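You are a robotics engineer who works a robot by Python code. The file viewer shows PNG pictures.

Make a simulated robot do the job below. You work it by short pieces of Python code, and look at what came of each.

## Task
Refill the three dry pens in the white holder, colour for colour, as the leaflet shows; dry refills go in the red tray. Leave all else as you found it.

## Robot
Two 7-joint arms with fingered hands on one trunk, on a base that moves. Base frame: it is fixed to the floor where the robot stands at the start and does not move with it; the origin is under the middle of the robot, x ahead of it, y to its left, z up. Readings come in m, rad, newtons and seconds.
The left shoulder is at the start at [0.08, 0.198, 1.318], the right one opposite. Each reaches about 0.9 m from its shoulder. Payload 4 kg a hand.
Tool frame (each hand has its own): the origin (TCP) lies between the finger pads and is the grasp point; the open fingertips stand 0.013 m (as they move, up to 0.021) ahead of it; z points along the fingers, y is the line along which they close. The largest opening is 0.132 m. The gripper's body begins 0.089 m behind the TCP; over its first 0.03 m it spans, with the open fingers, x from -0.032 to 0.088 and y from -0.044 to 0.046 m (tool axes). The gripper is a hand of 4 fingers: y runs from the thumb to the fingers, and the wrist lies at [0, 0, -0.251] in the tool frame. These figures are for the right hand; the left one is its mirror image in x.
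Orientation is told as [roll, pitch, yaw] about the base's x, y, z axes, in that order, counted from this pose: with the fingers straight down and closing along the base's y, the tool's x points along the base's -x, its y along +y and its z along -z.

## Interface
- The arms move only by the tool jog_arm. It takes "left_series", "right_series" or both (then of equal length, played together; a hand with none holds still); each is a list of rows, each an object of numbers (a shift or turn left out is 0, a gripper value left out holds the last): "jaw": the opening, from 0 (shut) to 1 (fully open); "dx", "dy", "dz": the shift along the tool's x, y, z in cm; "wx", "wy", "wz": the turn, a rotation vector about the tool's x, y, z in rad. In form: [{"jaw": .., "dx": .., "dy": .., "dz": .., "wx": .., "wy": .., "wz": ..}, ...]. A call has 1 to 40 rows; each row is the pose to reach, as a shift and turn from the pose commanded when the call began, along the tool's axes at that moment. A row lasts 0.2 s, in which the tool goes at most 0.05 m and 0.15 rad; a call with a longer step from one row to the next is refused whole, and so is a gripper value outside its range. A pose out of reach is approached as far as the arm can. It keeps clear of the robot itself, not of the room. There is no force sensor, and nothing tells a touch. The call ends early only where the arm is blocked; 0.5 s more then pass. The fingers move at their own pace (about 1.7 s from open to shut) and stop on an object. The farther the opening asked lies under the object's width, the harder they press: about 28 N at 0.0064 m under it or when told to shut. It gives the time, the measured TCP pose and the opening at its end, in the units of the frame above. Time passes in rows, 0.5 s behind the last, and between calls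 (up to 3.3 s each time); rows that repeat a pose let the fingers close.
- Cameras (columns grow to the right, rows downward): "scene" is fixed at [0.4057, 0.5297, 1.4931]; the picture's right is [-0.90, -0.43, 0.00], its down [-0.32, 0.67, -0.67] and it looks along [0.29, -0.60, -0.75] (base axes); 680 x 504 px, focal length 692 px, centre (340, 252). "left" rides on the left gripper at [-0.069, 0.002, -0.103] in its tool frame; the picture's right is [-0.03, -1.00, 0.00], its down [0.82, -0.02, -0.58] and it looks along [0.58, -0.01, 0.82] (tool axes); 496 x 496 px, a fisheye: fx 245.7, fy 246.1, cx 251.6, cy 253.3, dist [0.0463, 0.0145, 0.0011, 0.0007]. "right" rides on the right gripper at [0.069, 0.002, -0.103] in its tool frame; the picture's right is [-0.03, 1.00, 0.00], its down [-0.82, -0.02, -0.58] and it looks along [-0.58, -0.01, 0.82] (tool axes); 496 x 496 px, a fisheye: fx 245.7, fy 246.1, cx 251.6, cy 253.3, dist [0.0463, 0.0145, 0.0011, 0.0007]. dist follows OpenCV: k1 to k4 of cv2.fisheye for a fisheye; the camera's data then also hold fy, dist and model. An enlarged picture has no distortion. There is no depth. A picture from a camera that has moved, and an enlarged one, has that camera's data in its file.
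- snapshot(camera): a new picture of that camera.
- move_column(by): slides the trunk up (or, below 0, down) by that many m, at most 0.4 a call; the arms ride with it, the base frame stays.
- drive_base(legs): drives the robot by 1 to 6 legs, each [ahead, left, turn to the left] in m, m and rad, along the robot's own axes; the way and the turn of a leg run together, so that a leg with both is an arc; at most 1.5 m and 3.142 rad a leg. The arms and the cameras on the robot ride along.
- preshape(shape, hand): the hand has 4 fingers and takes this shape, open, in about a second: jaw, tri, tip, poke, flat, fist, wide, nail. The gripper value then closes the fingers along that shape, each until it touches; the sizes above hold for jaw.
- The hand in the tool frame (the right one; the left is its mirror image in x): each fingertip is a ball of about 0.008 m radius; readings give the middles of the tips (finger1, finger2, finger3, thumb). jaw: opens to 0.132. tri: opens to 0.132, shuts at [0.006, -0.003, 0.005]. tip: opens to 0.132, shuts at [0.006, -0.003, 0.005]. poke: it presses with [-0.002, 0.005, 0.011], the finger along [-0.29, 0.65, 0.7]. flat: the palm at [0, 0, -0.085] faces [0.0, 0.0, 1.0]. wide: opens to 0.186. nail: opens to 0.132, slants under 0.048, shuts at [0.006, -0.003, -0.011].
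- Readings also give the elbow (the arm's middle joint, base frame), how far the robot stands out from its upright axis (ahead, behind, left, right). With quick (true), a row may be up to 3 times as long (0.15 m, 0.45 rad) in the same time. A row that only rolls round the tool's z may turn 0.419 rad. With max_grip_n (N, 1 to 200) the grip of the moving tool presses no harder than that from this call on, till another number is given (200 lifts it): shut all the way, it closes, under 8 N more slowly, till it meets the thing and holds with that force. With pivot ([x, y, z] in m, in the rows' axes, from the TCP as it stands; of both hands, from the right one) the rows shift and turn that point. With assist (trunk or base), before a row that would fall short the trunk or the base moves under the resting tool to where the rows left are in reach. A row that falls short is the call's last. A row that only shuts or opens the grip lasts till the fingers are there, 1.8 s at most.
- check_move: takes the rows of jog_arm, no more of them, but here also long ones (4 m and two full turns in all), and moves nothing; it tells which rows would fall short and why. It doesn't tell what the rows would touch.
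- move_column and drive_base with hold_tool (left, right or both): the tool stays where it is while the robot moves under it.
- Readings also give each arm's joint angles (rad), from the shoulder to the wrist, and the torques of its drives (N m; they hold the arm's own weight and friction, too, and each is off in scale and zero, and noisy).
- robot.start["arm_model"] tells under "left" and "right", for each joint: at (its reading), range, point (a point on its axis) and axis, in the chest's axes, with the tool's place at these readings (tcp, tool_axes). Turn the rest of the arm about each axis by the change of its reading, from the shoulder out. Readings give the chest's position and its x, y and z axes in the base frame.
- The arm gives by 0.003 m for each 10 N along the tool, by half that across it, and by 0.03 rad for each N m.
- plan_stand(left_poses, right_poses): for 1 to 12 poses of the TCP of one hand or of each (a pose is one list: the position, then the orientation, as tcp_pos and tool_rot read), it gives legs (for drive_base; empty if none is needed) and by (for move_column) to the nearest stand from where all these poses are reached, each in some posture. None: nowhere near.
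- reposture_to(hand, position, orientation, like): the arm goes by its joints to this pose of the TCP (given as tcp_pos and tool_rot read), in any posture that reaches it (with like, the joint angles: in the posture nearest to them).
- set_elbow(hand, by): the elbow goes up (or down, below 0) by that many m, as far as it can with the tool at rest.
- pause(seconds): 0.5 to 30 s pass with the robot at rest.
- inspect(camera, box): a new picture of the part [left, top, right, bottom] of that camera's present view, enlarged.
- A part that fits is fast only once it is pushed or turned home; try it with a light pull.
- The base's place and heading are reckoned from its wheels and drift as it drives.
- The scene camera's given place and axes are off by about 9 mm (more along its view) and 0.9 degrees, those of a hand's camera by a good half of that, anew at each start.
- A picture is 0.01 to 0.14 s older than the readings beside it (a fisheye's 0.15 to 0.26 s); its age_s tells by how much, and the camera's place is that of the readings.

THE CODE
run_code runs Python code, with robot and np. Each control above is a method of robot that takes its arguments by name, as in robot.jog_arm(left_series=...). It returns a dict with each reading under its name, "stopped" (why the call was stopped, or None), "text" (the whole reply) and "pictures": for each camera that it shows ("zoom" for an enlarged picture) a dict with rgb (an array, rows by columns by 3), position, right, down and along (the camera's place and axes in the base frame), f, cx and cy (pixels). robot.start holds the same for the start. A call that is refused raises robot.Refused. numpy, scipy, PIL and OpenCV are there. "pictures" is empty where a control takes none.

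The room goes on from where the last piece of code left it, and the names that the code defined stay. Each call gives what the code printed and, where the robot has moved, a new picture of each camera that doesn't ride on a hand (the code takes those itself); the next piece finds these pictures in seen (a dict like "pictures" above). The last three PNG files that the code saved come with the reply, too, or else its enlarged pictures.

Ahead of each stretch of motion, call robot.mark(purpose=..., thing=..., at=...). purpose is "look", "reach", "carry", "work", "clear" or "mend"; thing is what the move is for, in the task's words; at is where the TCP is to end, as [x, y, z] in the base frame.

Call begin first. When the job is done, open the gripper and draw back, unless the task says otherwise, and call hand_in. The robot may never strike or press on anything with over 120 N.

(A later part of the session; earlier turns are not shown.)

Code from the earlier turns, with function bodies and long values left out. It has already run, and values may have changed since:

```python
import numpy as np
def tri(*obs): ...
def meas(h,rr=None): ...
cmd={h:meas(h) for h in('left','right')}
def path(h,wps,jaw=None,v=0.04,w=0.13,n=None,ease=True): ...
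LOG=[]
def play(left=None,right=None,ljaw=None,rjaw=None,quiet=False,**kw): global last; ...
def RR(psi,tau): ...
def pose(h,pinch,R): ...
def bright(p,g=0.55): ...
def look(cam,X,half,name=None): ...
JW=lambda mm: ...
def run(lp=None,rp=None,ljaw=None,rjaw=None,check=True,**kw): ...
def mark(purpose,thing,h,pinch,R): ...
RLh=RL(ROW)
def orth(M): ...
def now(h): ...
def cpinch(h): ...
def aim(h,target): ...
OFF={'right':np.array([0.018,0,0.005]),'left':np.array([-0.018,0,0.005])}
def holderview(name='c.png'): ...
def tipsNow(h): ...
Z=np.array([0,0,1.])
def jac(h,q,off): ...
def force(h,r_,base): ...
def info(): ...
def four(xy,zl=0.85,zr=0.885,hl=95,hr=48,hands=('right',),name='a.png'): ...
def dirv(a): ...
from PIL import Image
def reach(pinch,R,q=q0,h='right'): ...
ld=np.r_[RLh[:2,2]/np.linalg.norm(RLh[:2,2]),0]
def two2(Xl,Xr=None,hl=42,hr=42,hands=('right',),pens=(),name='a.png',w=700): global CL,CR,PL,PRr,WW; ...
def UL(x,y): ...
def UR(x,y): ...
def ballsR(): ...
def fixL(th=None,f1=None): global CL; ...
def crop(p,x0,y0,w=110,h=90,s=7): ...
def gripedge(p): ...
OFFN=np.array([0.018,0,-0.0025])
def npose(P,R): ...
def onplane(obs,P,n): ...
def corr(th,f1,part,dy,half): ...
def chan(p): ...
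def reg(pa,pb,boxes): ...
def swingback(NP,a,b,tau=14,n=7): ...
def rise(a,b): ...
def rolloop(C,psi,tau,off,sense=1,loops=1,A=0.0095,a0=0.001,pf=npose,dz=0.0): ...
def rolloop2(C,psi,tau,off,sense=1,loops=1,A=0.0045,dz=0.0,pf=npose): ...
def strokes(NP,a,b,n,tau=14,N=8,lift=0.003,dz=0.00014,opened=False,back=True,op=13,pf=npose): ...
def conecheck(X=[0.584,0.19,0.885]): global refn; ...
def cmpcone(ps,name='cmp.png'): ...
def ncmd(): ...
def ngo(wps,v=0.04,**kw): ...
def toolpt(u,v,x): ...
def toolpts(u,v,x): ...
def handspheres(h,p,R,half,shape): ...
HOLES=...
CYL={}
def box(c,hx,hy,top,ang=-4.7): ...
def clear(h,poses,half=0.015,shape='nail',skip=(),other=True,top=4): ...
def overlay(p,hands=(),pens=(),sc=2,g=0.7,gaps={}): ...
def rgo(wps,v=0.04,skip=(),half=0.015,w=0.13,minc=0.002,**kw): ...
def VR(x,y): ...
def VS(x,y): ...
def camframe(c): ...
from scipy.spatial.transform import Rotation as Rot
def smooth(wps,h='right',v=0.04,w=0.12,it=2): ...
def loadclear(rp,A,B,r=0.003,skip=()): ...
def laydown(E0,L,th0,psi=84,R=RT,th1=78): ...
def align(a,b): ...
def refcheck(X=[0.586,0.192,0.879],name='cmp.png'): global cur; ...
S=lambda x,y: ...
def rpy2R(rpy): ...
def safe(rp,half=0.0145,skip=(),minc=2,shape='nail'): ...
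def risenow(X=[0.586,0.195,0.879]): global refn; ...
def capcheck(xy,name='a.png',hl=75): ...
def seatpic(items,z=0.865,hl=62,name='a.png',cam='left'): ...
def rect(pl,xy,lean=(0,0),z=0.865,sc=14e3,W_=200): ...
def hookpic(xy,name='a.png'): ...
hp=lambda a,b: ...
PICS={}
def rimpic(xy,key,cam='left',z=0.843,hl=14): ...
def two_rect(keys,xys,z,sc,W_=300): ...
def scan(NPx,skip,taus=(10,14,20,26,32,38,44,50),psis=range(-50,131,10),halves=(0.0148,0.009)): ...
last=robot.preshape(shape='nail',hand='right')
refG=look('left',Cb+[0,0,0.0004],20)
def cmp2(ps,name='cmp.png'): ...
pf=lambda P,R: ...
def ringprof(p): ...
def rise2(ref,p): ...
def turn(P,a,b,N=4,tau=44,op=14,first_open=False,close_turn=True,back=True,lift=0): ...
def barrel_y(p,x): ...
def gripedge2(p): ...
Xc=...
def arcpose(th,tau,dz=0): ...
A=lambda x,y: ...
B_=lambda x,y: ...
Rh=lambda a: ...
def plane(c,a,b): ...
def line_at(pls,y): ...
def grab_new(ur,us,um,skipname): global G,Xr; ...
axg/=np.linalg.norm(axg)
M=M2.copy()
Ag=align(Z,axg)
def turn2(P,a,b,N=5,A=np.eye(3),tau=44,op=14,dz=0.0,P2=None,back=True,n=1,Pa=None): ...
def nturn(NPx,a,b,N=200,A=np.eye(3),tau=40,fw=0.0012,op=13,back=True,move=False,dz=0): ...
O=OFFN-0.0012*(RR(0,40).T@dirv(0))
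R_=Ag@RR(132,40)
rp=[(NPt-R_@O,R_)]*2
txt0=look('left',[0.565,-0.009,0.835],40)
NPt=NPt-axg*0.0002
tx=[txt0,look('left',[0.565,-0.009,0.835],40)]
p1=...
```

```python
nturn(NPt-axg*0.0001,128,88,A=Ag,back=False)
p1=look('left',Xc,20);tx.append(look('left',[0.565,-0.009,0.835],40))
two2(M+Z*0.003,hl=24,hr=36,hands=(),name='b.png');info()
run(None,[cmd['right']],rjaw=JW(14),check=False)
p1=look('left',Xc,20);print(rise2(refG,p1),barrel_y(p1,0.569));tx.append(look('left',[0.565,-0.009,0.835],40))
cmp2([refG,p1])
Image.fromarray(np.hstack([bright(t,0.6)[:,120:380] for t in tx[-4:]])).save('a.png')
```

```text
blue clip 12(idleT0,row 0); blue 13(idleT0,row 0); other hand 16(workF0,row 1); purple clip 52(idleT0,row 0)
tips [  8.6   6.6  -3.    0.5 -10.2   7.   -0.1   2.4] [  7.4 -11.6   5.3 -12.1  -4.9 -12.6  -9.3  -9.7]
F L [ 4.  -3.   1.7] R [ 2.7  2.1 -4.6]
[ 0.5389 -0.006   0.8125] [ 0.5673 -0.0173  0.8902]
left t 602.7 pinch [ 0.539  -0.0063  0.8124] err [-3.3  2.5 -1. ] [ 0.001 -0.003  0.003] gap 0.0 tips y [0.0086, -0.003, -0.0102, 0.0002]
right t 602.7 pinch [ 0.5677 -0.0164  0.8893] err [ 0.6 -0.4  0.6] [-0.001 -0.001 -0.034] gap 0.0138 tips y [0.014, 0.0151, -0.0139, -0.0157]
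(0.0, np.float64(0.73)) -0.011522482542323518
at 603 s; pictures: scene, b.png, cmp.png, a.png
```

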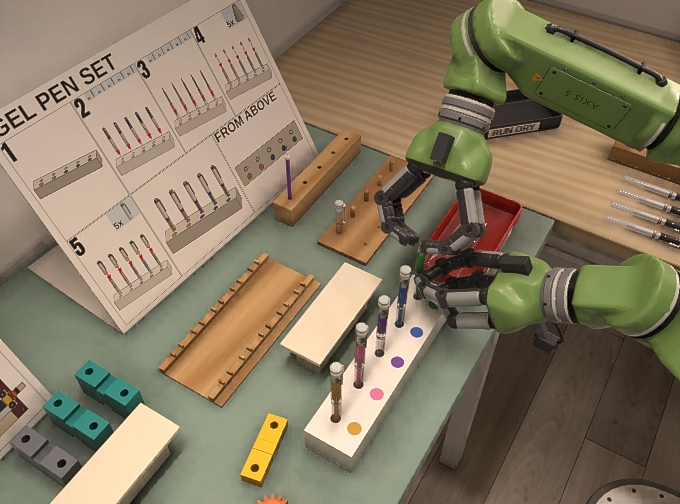

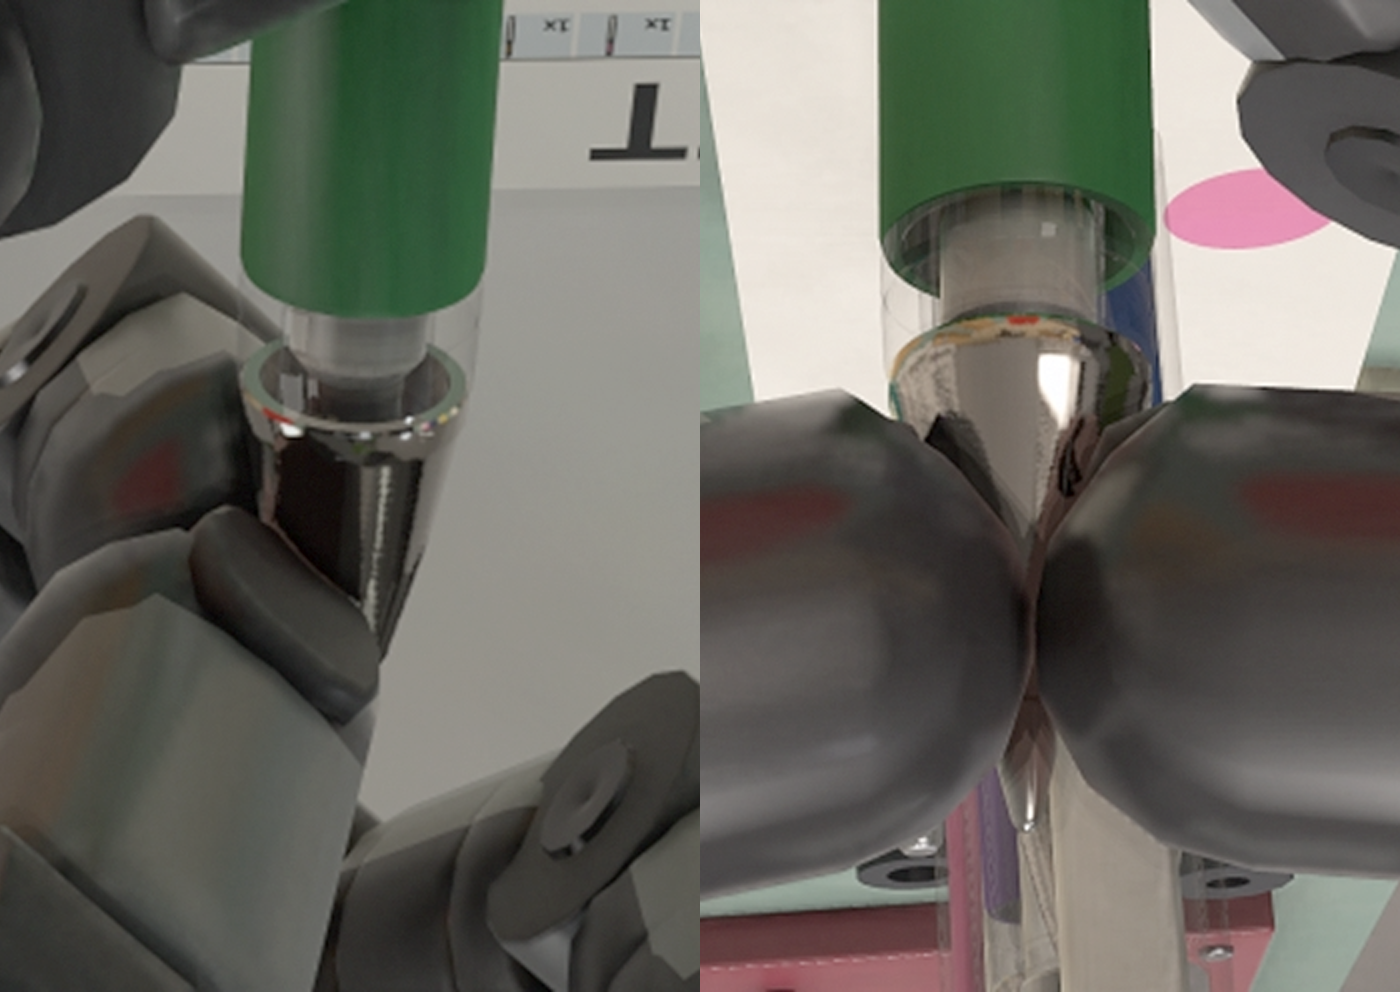

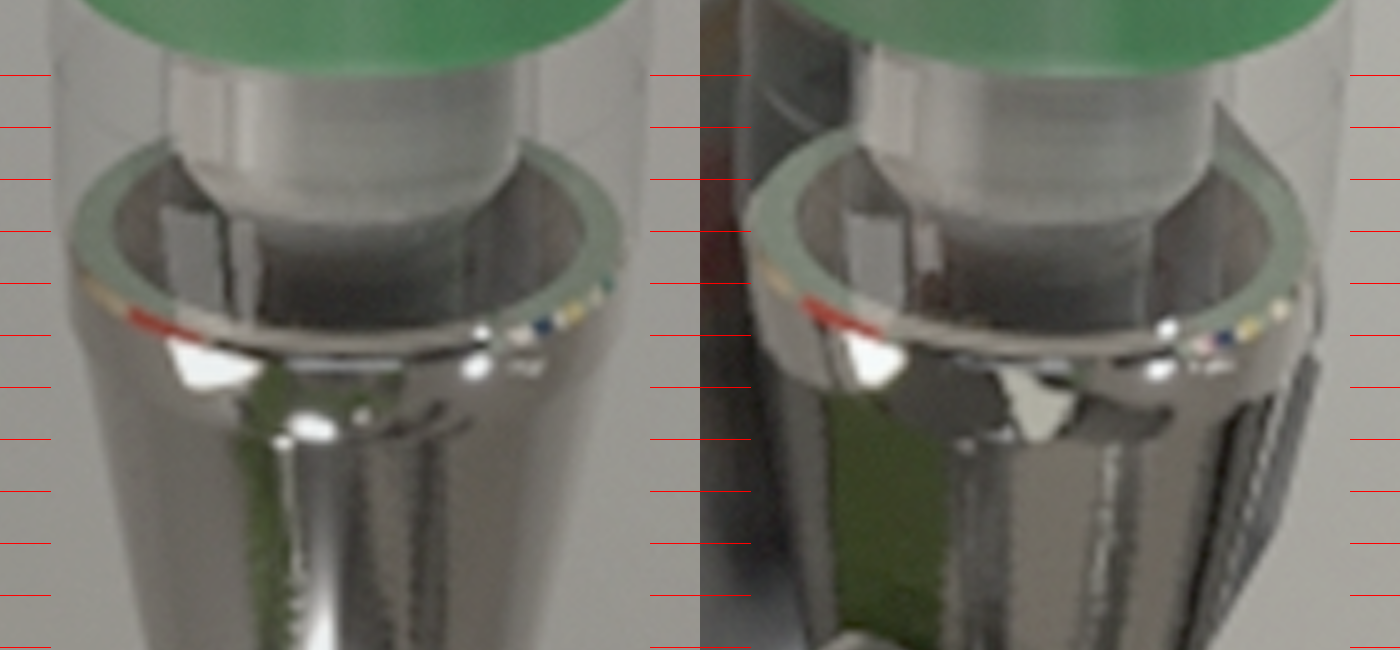

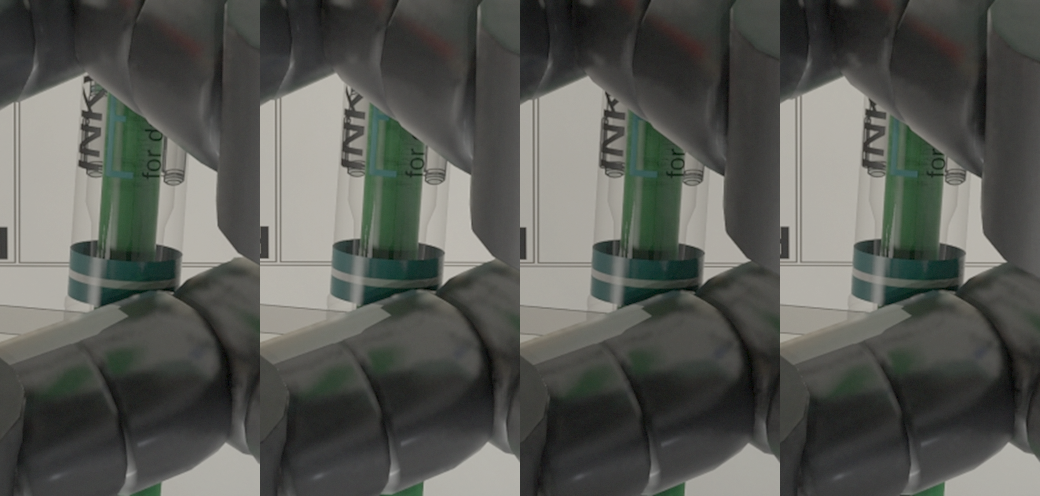

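```python
Pc=cpinch('right');R0=cmd['right'][1]
rp=smooth([(Pc+axg*0.03,R0),(np.array([0.60,-0.05,0.945]),RR(60,45)),(np.array([0.665,-0.11,0.93]),RR(35,45))],v=0.04)
safe(rp,half=0.0148,skip=('green',),minc=3)
Lw=np.r_[np.array(HOLES['green']),0.8135]-ld*0.072
lp=path('left',[pose('left',Lw,RLh)],v=0.012)
mark('clear','green pen','right',np.array([0.665,-0.11,0.93]),RR(35,45))
lp=[cmd['left']]*2+lp
run(lp,rp,rjaw=JW(14))
robot.mark(purpose='reach',thing='green pen cap',at=[0.7163,-0.0897,0.815])
r=robot.preshape(shape='tri',hand='right');last=r;OFF['right']=np.array([0.018,0,0.005])
print(r['right_finger_gap'],r['right_fingertips'])
pr=look('right',[0.7163,-0.0897,0.80],45);p=look('scene',[0.7163,-0.0897,0.80],26)
a=overlay(pr,(),[((0.7163,-0.0897),0.77,0.835)]);b=overlay(p,(),[((0.7163,-0.0897),0.77,0.835)])
Image.fromarray(np.hstack([a[:,146:846],b[:992,330:1030]])).save('a.png')
```

```text
10 rows; blue clip 30(idleFnail,row 0); blue 30(idleFnail,row 0); other hand 33(workF1,row 0); purple clip 70(idleFnail,row 0)
left t 605.6 pinch [ 0.4917 -0.0015  0.8134] err [-0.3 -0.4 -0.1] [-0.002 -0.001 -0.003] gap 0.0 tips y [0.0086, -0.0022, -0.0089, 0.0009]
right t 605.6 pinch [ 0.6614 -0.1131  0.9298] err [-3.2 -3.7 -0.1] [ 0.002 -0.001 -0.034] gap 0.0139 tips y [0.014, 0.0151, -0.0139, -0.0157]
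0.1233 [[0.0177, 0.0724, 0.0062], [-0.0177, 0.0725, 0.0046], [-0.0185, -0.0728, 0.006], [0.0186, -0.0732, 0.0054]]
at 607 s; pictures: scene, a.png
```

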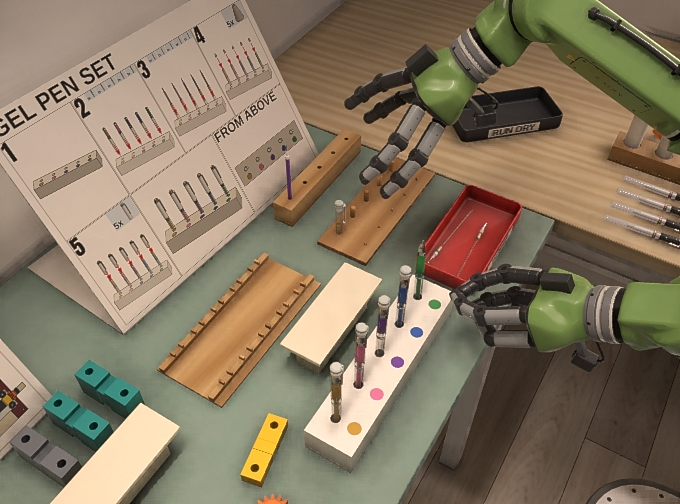

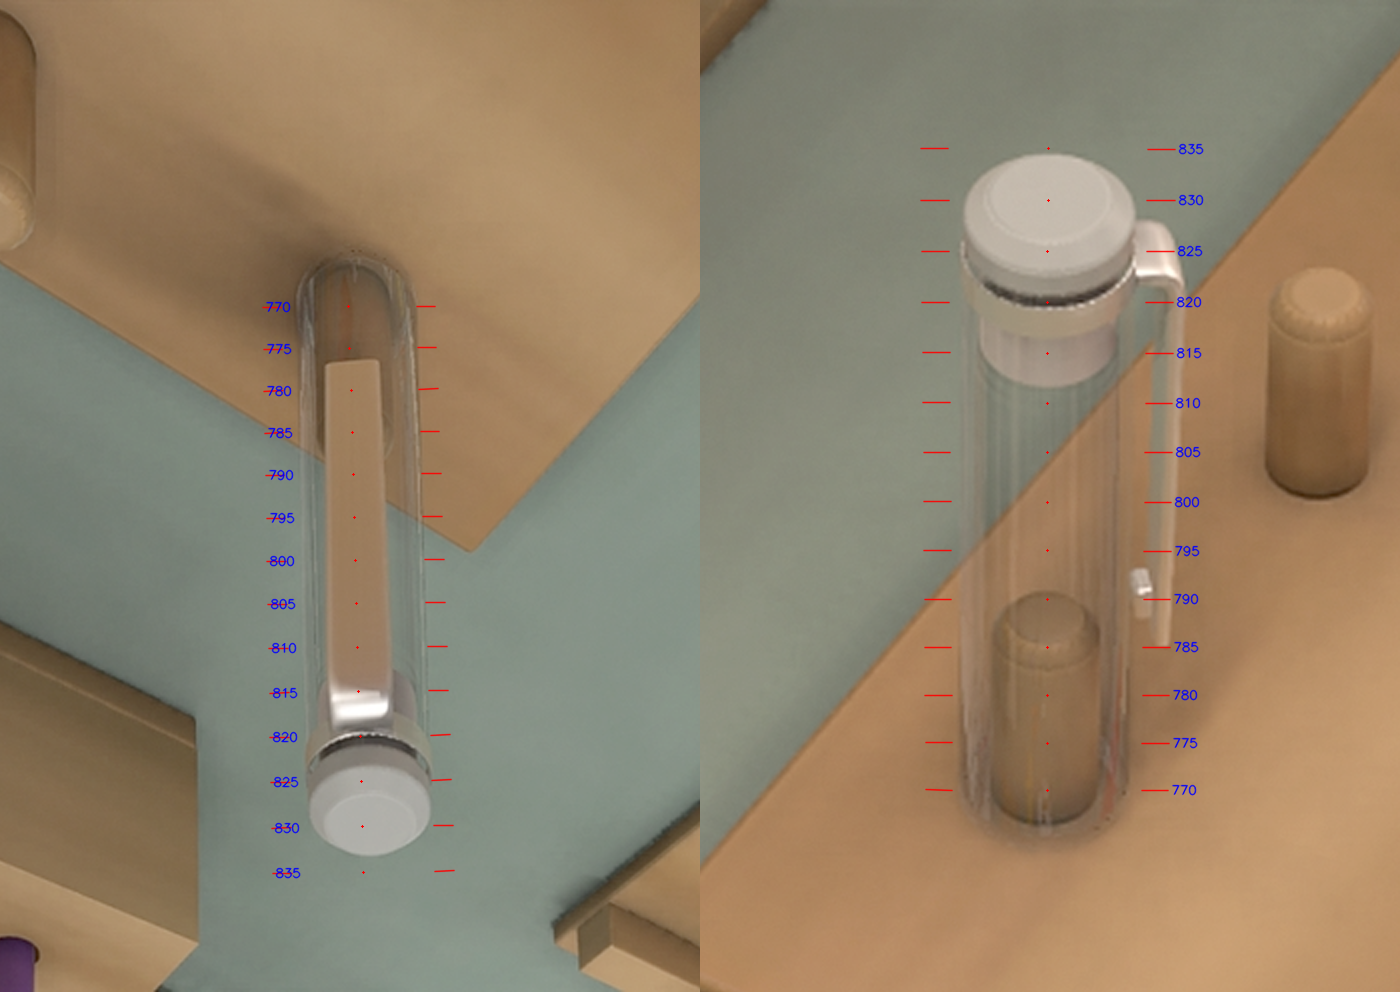

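```python
for r in LOG[-16:]:
    p_,R_=meas('right',r);print(r['time'],r['stopped'],np.round(np.degrees(np.arctan2(R_[1,1],R_[0,1]))-90,1),r['right_joint angles'],r['text'][:60].replace('\n',' '))
print(meas('right'),now('right'),cmd['right'])
```

```text
517.4 None -225.8 [-0.115, 1.168, -0.173, 0.339, 1.513, -2.342, -2.915] time: 517.4 left_tcp_pos: [0.543, -0.0068, 0.8309] left_tool
524.0 None -228.1 [-0.105, 1.127, -0.068, 0.25, 1.494, -2.288, -2.939] time: 524.0 left_tcp_pos: [0.543, -0.0066, 0.8308] left_tool
535.5 None 67.9 [-0.084, -0.012, 0.7, 1.129, 1.258, -1.765, -2.053] time: 535.5 left_tcp_pos: [0.543, -0.0065, 0.831] left_tool_
546.5 None 76.1 [-0.063, 0.08, 0.651, 1.07, 1.368, -1.885, -2.126] time: 546.5 left_tcp_pos: [0.5431, -0.0064, 0.8308] left_too
551.0 None -227.7 [-0.106, 1.082, -0.072, 0.344, 1.543, -2.353, -2.875] time: 551.0 left_tcp_pos: [0.5431, -0.0063, 0.8308] left_too
562.3 None 68.1 [-0.082, 0.077, 0.513, 1.281, 1.281, -1.824, -1.995] time: 562.3 left_tcp_pos: [0.5431, -0.0063, 0.8307] left_too
573.1 None 76.0 [-0.065, 0.248, 0.278, 1.339, 1.403, -1.95, -2.047] time: 573.1 left_tcp_pos: [0.5432, -0.0062, 0.8307] left_too
577.7 None -227.8 [-0.105, 1.145, -0.182, 0.377, 1.532, -2.339, -2.889] time: 577.7 left_tcp_pos: [0.5432, -0.0062, 0.8307] left_too
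579.2 None -229.9 [-0.112, 0.908, 0.017, 0.597, 1.632, -2.492, -2.641] time: 579.2 left_tcp_pos: [0.5432, -0.0062, 0.8307] left_too
580.3 None -230.1 [-0.112, 0.908, 0.017, 0.597, 1.632, -2.492, -2.641] time: 580.3 left_tcp_pos: [0.5432, -0.0061, 0.8306] left_too
586.0 None -234.0 [-0.103, 0.826, 0.103, 0.621, 1.644, -2.475, -2.58] time: 586.0 left_tcp_pos: [0.5431, -0.0062, 0.8305] left_too
592.5 None -234.0 [-0.105, 0.794, 0.148, 0.625, 1.66, -2.494, -2.557] time: 592.5 left_tcp_pos: [0.543, -0.0063, 0.8306] left_tool
598.6 None -234.0 [-0.105, 0.785, 0.18, 0.595, 1.648, -2.48, -2.573] time: 598.6 left_tcp_pos: [0.5429, -0.0065, 0.8307] left_too
600.8 None 85.9 [-0.065, 0.255, 0.476, 1.105, 1.463, -2.11, -2.114] time: 600.8 left_tcp_pos: [0.543, -0.0062, 0.8306] left_tool
602.7 None 86.1 [-0.066, 0.257, 0.473, 1.101, 1.463, -2.107, -2.117] time: 602.7 left_tcp_pos: [0.543, -0.0066, 0.8307] left_tool
605.6 None 33.0 [0.005, 0.133, 0.531, 1.323, 0.874, -1.559, -1.66] time: 605.6 left_tcp_pos: [0.4957, -0.0018, 0.8316] left_too
(array([ 0.6785, -0.1019,  0.9349]), array([[-0.5924, -0.545 ,  0.5933],
       [-0.3839,  0.8384,  0.3868],
       [-0.7082,  0.0014, -0.706 ]])) (array([ 0.6788, -0.1032,  0.9358]), array([[-0.5915, -0.5454,  0.5939],
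       [-0.3843,  0.8382,  0.387 ],
       [-0.7089,  0.0007, -0.7054]])) (array([ 0.6818, -0.0982,  0.9349]), array([[-0.5792, -0.5736,  0.5792],
       [-0.4056,  0.8192,  0.4056],
       [-0.7071,  0.    , -0.7071]]))
at 607 s; pictures: none, as the robot has not moved
```

```python
Rz=Rot.from_rotvec([0,0,-0.0345]).as_matrix()
cmd['right']=(np.array([0.6787,-0.1023,0.9351]),Rz@cmd['right'][1])
R35=RR(35,45)
CG=np.array([0.7163,-0.0897,0.816])+R35[:,1]*0.0005
rp=smooth([(CG+np.array([-0.008,-0.006,0.07]),R35),(CG+Z*0.03,R35),(CG,R35)],v=0.016)
n=len(rp);print(n)
jw=list(np.linspace(0.75,JW(24),7))+[JW(24)]*(n-7)
print(clear('right',rp[:4],0.06,shape='tri',skip=('green',)))
safe(rp[4:],half=0.02,skip=('parked cap','green'),minc=2,shape='tri')
mark('reach','green pen cap','right',CG,R35)
run(None,rp,rjaw=jw,max_grip_n=2)
pr=look('right',CG,70);p=look('scene',CG,26)
a=overlay(pr,('right',),[((0.7163,-0.0897),0.77,0.835)]);b=overlay(p,('right',),[((0.7163,-0.0897),0.77,0.835)])
Image.fromarray(np.hstack([a[:,146:846],b[:992,330:1030]])).save('a.png')
```

```text
9
new purple 38(idleTnail,row 3); parked cap 64(workT0,row 3); cream 72(workFnail,row 3); rack 84(workTnail,row 3)
5 rows; P0 23(workTnail,row 4); P1 27(workT0,row 4); board 36(workFnail,row 4); new purple 37(idleT0,row 3)
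left t 609.7 pinch [ 0.4916 -0.0014  0.8135] err [-0.4 -0.3 -0. ] [-0.002 -0.001 -0.003] gap 0.0 tips y [0.0086, -0.0022, -0.0089, 0.0009]
right t 609.7 pinch [ 0.7141 -0.0896  0.8168] err [-1.8 -0.3  0.7] [-0.007  0.003 -0.004] gap 0.0249 tips y [0.0195, 0.0204, -0.0203, -0.0203]
at 610 s; pictures: scene, a.png
```

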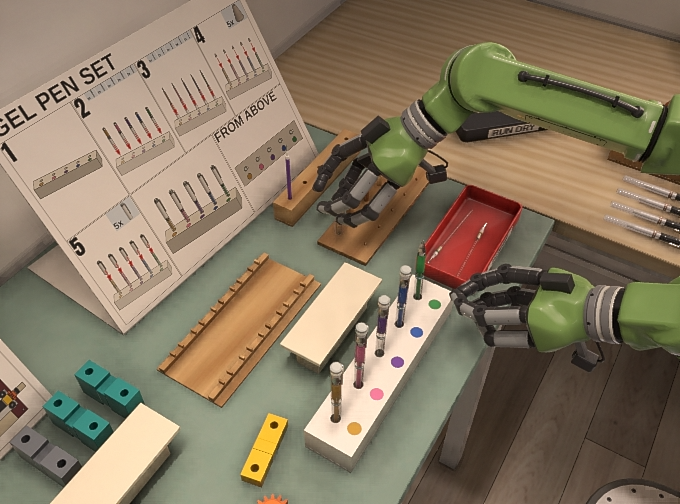

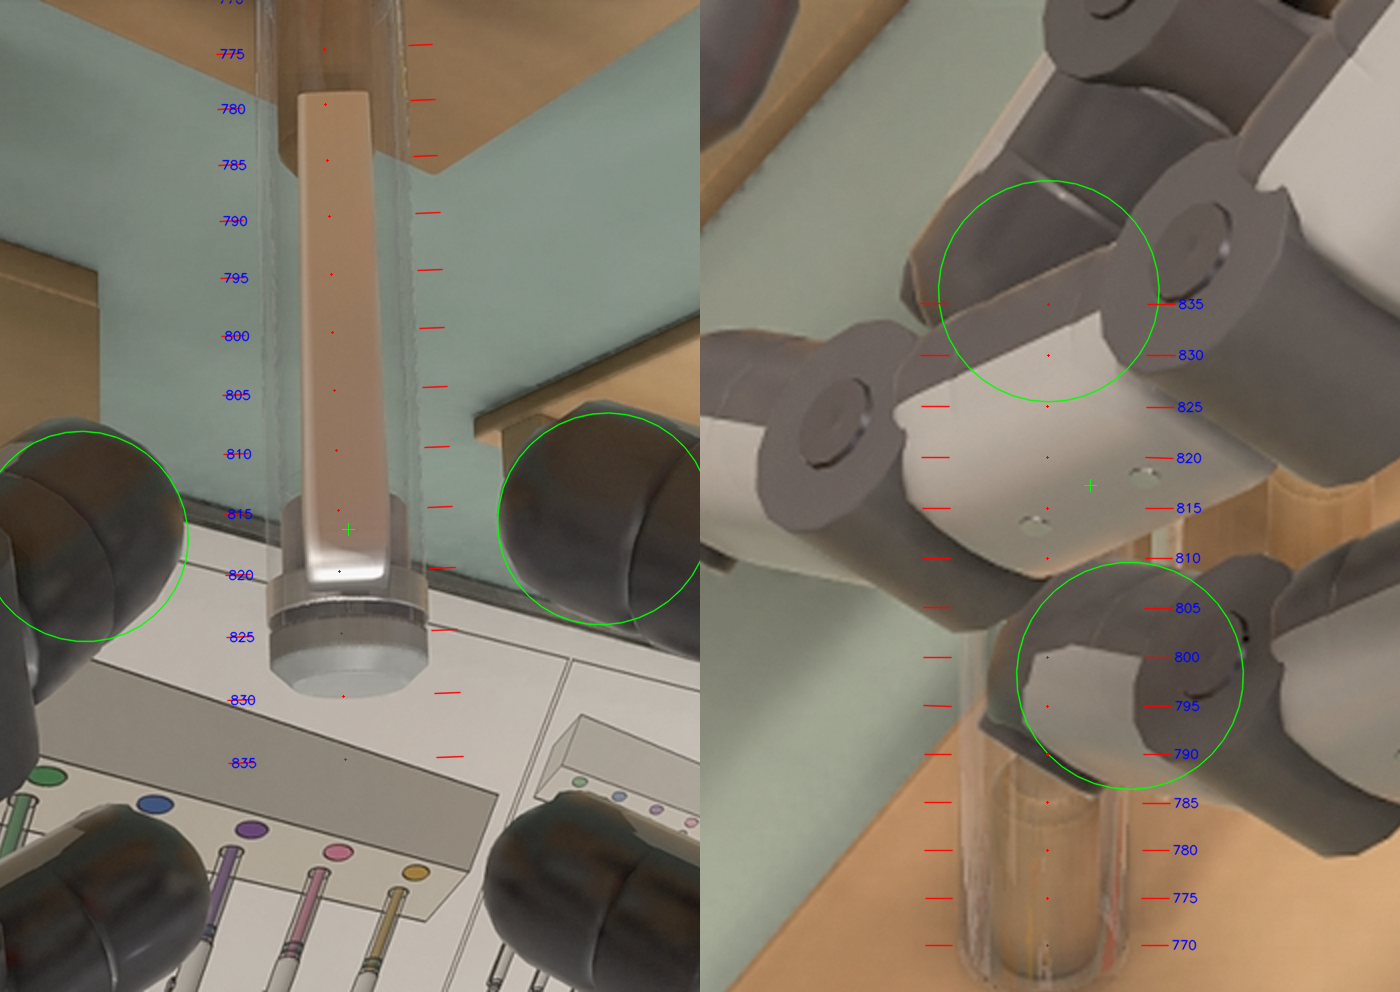

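```python
CG2=CG+dirv(35)*0.0018
rp=[pf(CG2,R35),pf(CG2,R35)]+[pf(CG2+Z*s,R35) for s in (0.003,0.01,0.02,0.03)]
mark('carry','green pen cap','right',[0.566,-0.009,0.89],RR(85,45))
run(None,rp,rjaw=[JW(24),0,0,0,0,0],max_grip_n=2)
pr=look('right',CG2+Z*0.015,90);p=look('scene',CG2+Z*0.015,32)
a=overlay(pr,('right',),[((0.7163,-0.0897),0.79,0.865)]);b=overlay(p,('right',),[((0.7163,-0.0897),0.79,0.865)])
Image.fromarray(np.hstack([a[:,146:846],b[:992,330:1030]])).save('a.png')
pl=look('left',[0.565,-0.009,0.86],70)
Image.fromarray(overlay(pl,(),[(HOLES['green'],0.80,0.90)])).save('b.png')
```

```text
left t 611.9 pinch [ 0.4916 -0.0014  0.8135] err [-0.4 -0.3 -0. ] [-0.002 -0.001 -0.003] gap 0.0 tips y [0.0086, -0.0022, -0.0089, 0.0009]
right t 611.9 pinch [ 0.7166 -0.0873  0.8461] err [-0.8  1.   0. ] [-0.007  0.003 -0.004] gap 0.005 tips y [0.0129, 0.007, -0.0053, -0.0124]
at 612 s; pictures: scene, a.png, b.png
```

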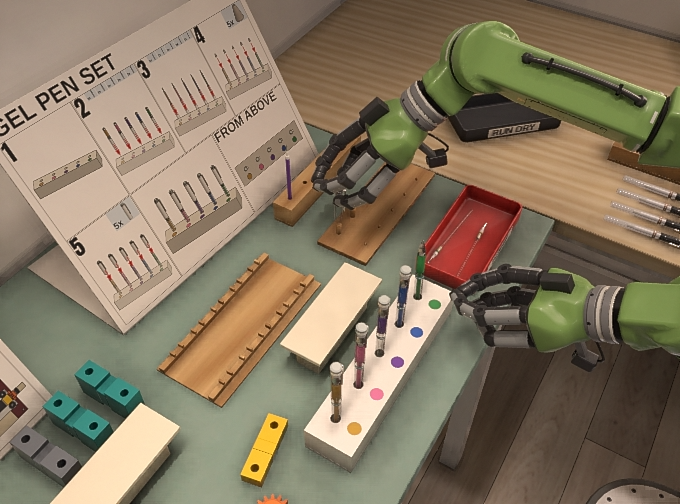

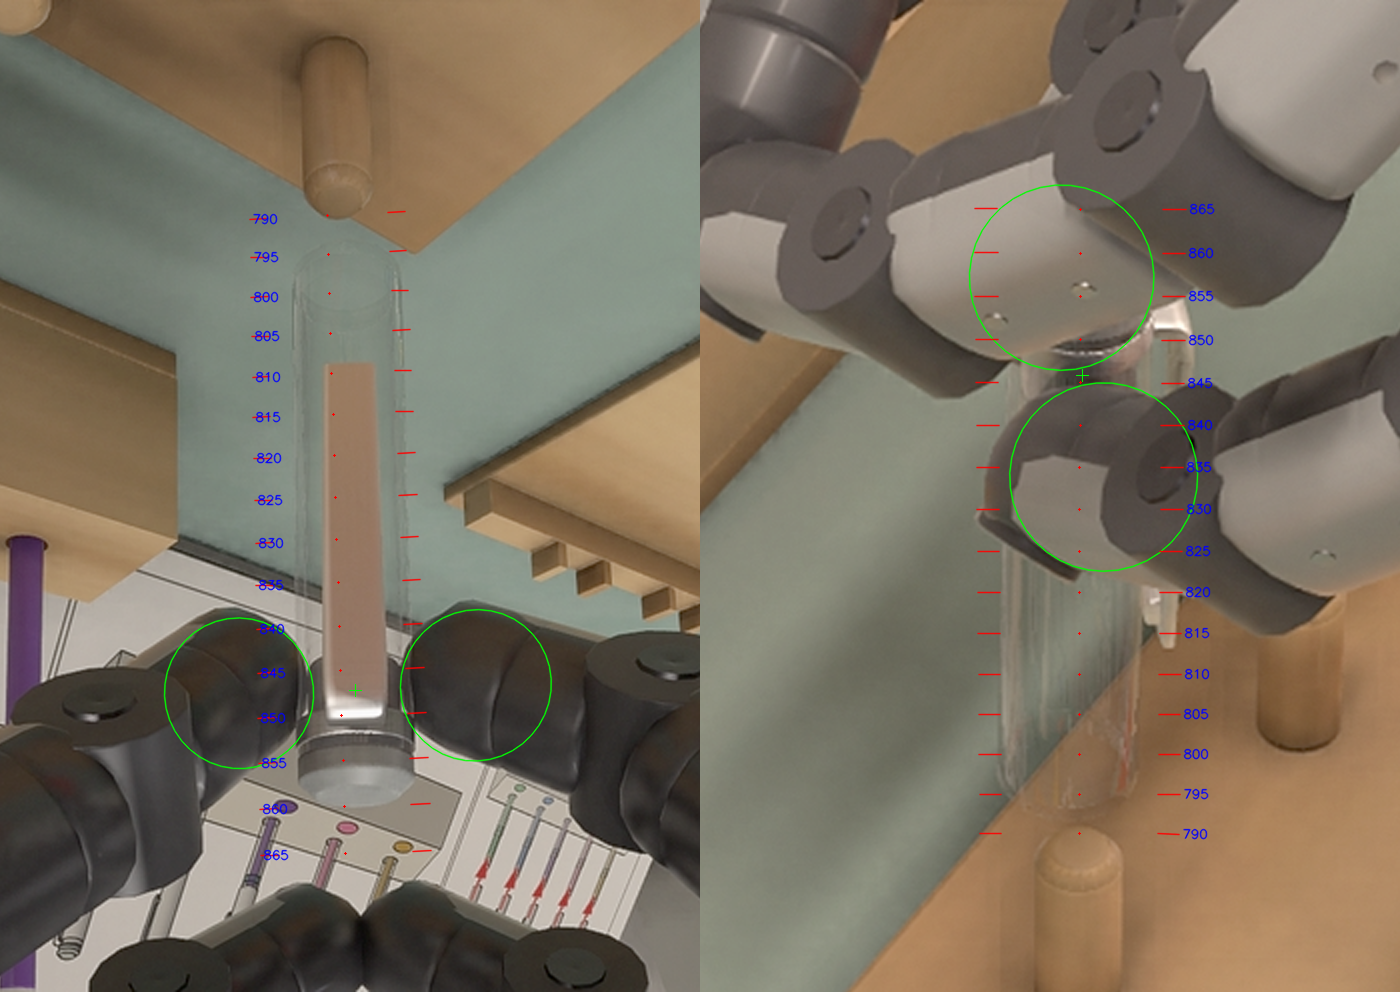

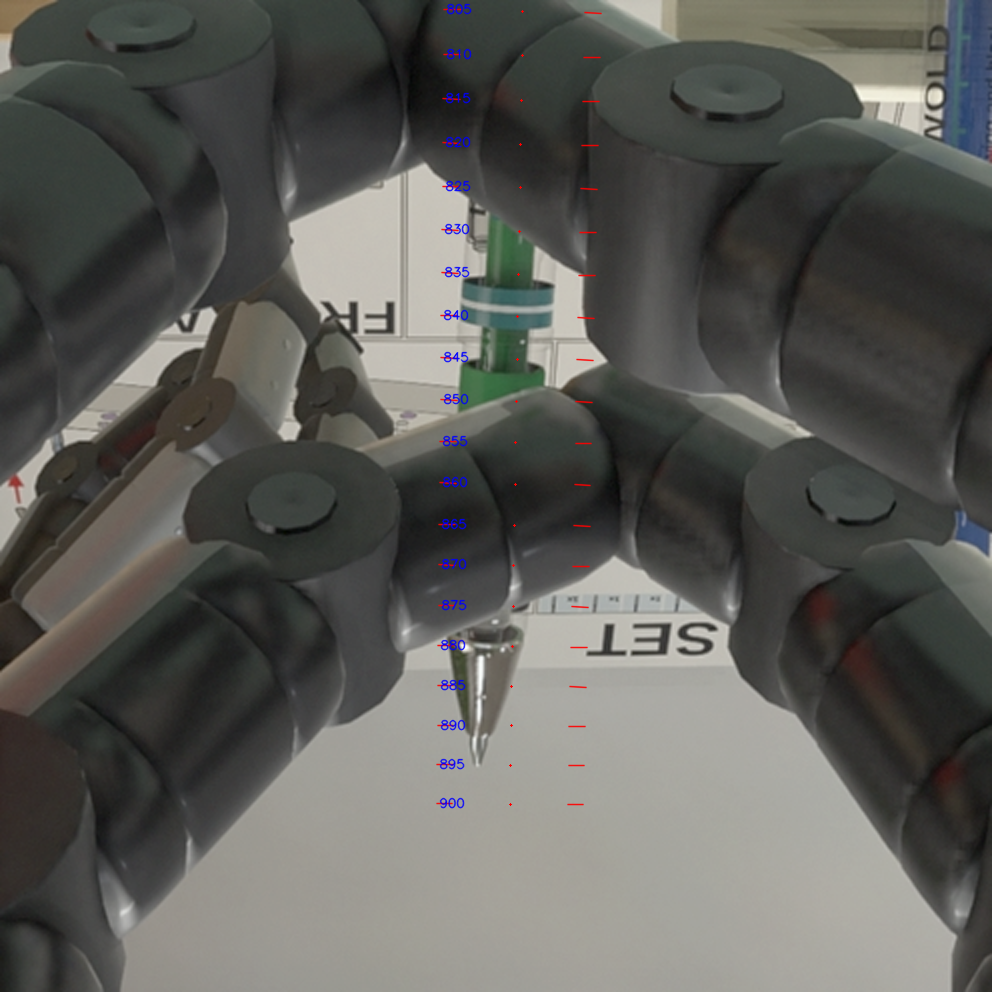

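```python
CYL.pop('parked cap',None)
R85g=Ag@RR(85,45)
PH=M+axg*0.072+np.array([0.0003,0,0])
rp=smooth([(CG2+np.array([-0.01,0.003,0.075]),RR(42,45)),(np.array([0.62,-0.045,0.962]),RR(72,45)),(PH+axg*0.008,R85g),(PH,R85g)],v=0.035)
safe(rp,half=0.013,skip=(),minc=3,shape='tri')
print(loadclear(rp,OFF['right'],OFF['right']+R35.T@(-Z*0.048),r=0.0065,skip=('green','green clip')))
run(None,rp,rjaw=0,max_grip_n=2)
two2(M+Z*0.02,hl=30,hr=40,hands=())
```

```text
9 rows; green 40(workFnail,row 8); new purple 41(idleT0,row 0); green clip 43(workFnail,row 8); blue clip 61(workFnail,row 8)
[('P0', 19, 0), ('board', 38, 0), ('blue clip', 39, 8), ('P1', 39, 0)]
left t 614.0 pinch [ 0.4917 -0.0014  0.8134] err [-0.3 -0.3 -0.1] [-0.002 -0.001 -0.003] gap 0.0 tips y [0.0086, -0.0022, -0.0089, 0.0009]
right t 614.0 pinch [ 0.5721 -0.0134  0.9516] err [ 1.2  0.8 -0.3] [-0.002  0.    -0.003] gap 0.0049 tips y [0.0129, 0.0084, -0.0053, -0.0124]
at 614 s; pictures: scene, a.png
```

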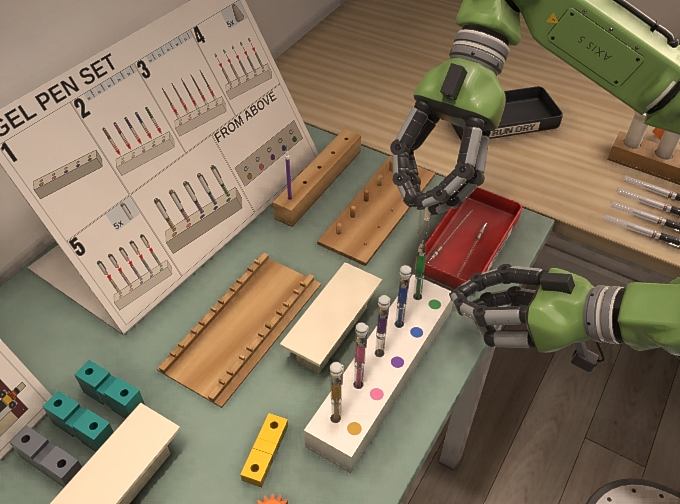

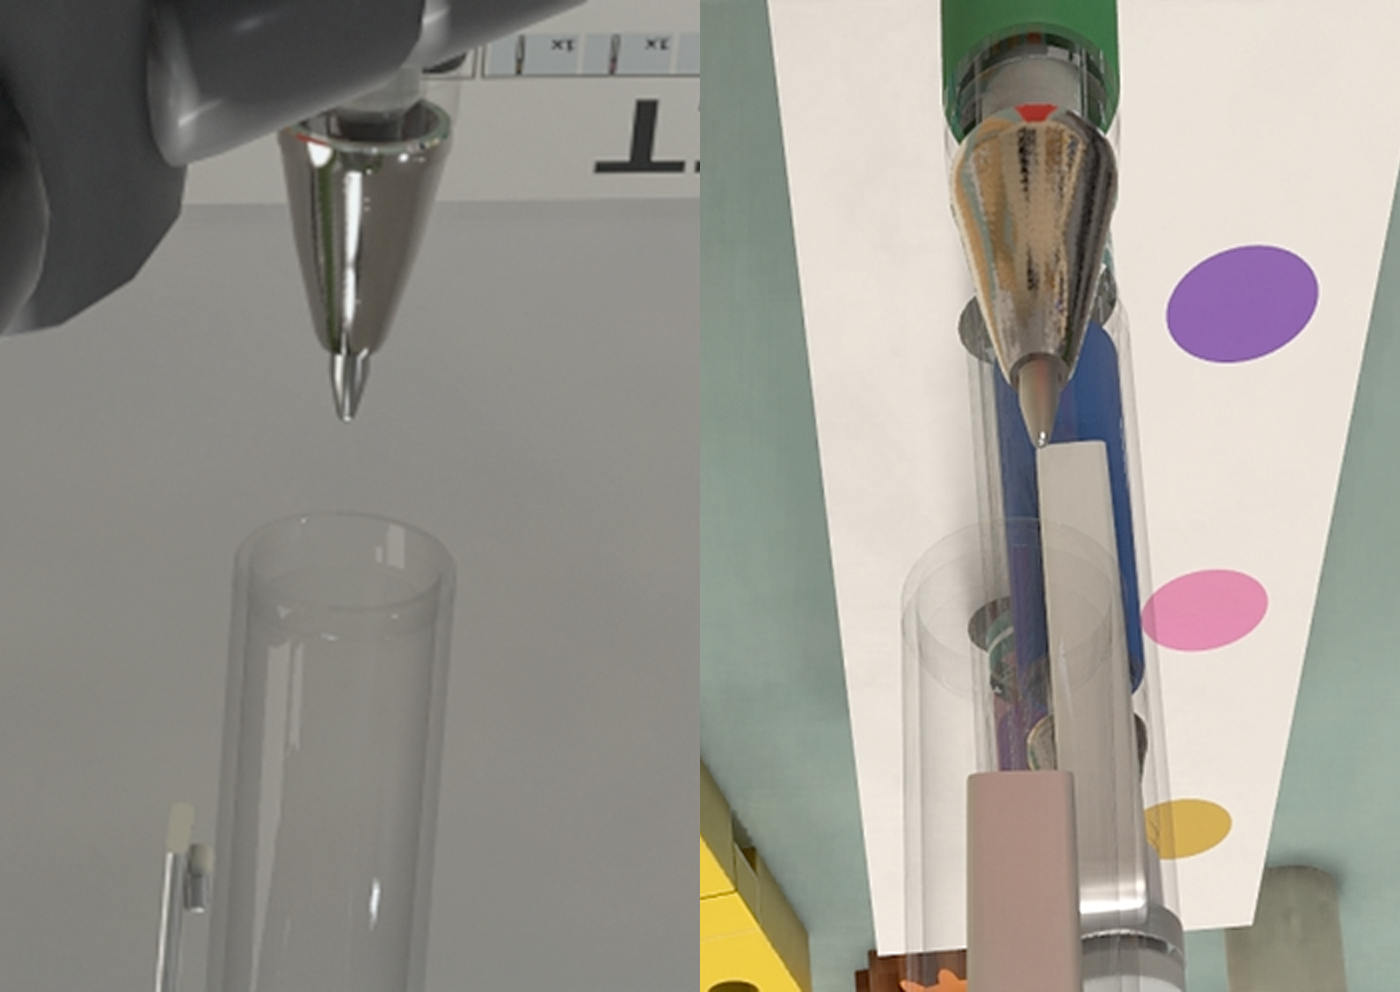

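```python
Cm,r1=tri(UL(345,562),UR(1013,605));Pt,r2=tri(UL(347,420),UR(1042,445));Cb,r3=tri(UL(366,125),UR(1034,180))
d=Cm-Pt;h=d@axg;lat=d-h*axg;print(Cm,Pt,Cb,r1,r2,r3,h,lat,(Pt-Cb)/np.linalg.norm(Pt-Cb))
P=cpinch('right')-lat*0.85
rp=[pf(P-axg*s,R85g) for s in (0.002,0.007,0.015,0.024,0.032,0.040)]
safe([pf(P-axg*0.062,R85g)],half=0.013,skip=('green',),minc=2,shape='tri')
run(None,rp,rjaw=0,max_grip_n=2)
two2(M-Z*0.005,hl=45,hr=70,hands=())
```

```text
[ 0.5694 -0.0121  0.905 ] [ 0.5671 -0.0119  0.8957] [ 0.5663 -0.011   0.8788] [0.0007, 0.0007] [0.0008, 0.0008] [0.0007, 0.0007] 0.009366806571000079 [ 0.0019  0.0002 -0.0001] [ 0.0456 -0.0524  0.9976]
1 rows; blue clip 18(idleFnail,row 0); blue 19(idleFnail,row 0); other hand 43(workF0,row 0); purple clip 63(idleFnail,row 0)
left t 615.6 pinch [ 0.4915 -0.0013  0.8135] err [-0.5 -0.2 -0. ] [-0.002 -0.001 -0.003] gap 0.0 tips y [0.0086, -0.0022, -0.0089, 0.0009]
right t 615.6 pinch [ 0.5667 -0.0123  0.9124] err [-0.9  0.5  0.4] [-0.003  0.003  0.001] gap 0.0047 tips y [0.0129, 0.0084, -0.0053, -0.0119]
at 616 s; pictures: scene, a.png
```

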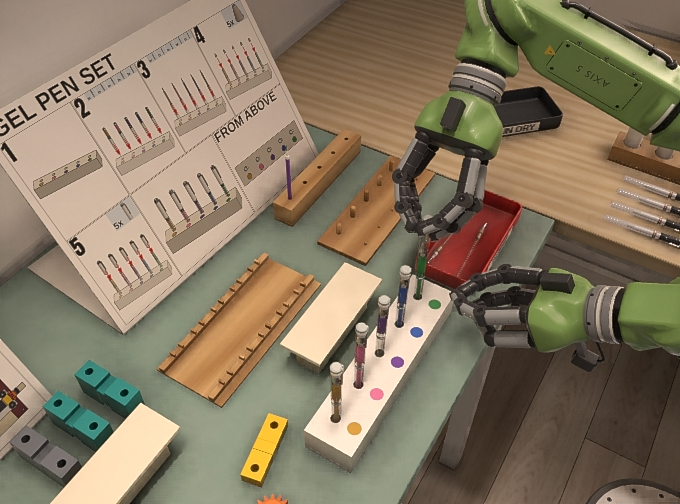

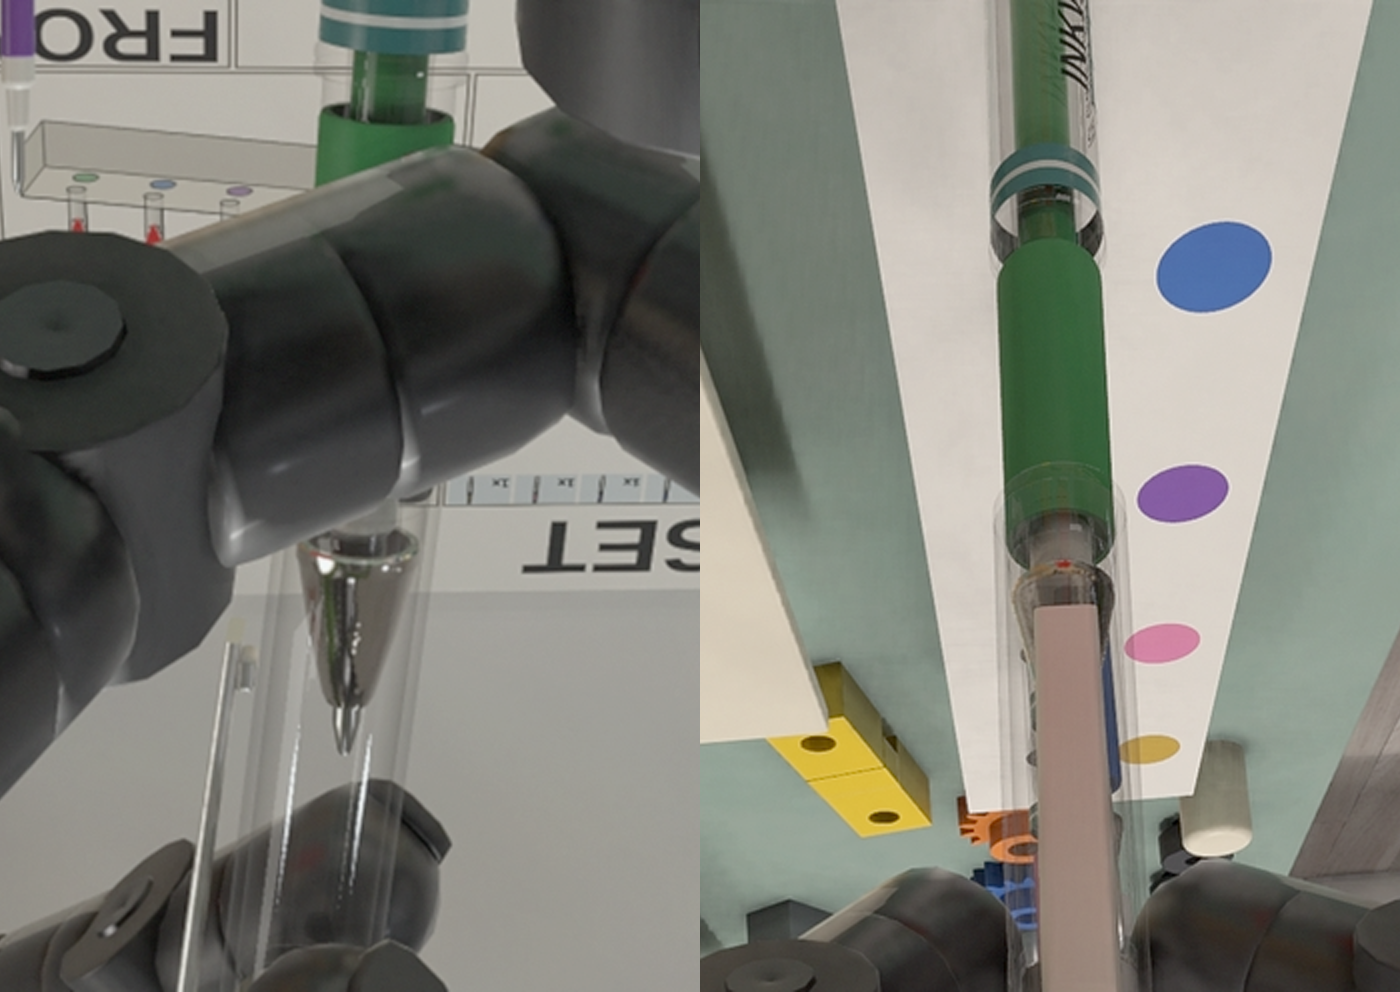

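```python
R85u=RR(85,45)
PU=np.array([0.5645,-0.0080,0.8905])
rp=smooth([(np.array([0.5665,-0.0105,0.900]),align(Z,np.array([0.025,-0.025,1]))@R85u),(PU,R85u)],v=0.005)
safe(rp,half=0.02,skip=('green',),minc=2,shape='tri')
run(None,rp,rjaw=0,max_grip_n=2)
PICS={} if 'PICS' not in globals() else PICS
print(PICS.keys())
two2(np.array([0.564,-0.008,0.868]),hl=55,hr=90,hands=('right',),pens=[(HOLES['green'],0.83,0.91)])
Image.fromarray(rimpic(HOLES['green'],'green loose')).save('b.png')
```

```text
6 rows; blue 20(idleFnail,row 5); blue clip 20(idleF0,row 5); other hand 38(workF0,row 5); purple clip 60(idleFnail,row 5)
left t 617.4 pinch [ 0.4917 -0.0014  0.8134] err [-0.3 -0.3 -0.1] [-0.002 -0.001 -0.003] gap 0.0 tips y [0.0086, -0.0022, -0.0089, 0.0009]
right t 617.4 pinch [ 0.5634 -0.0077  0.8919] err [-1.   0.3  1.3] [-0.002  0.003 -0.002] gap 0.0047 tips y [0.0129, 0.0084, -0.0053, -0.0119]
dict_keys(['green loose', 'green loose rim', 'pink rim', 'orange rim', 'pink cone', 'orange cone', 'pink top', 'orange top'])
at 617 s; pictures: scene, a.png, b.png
```

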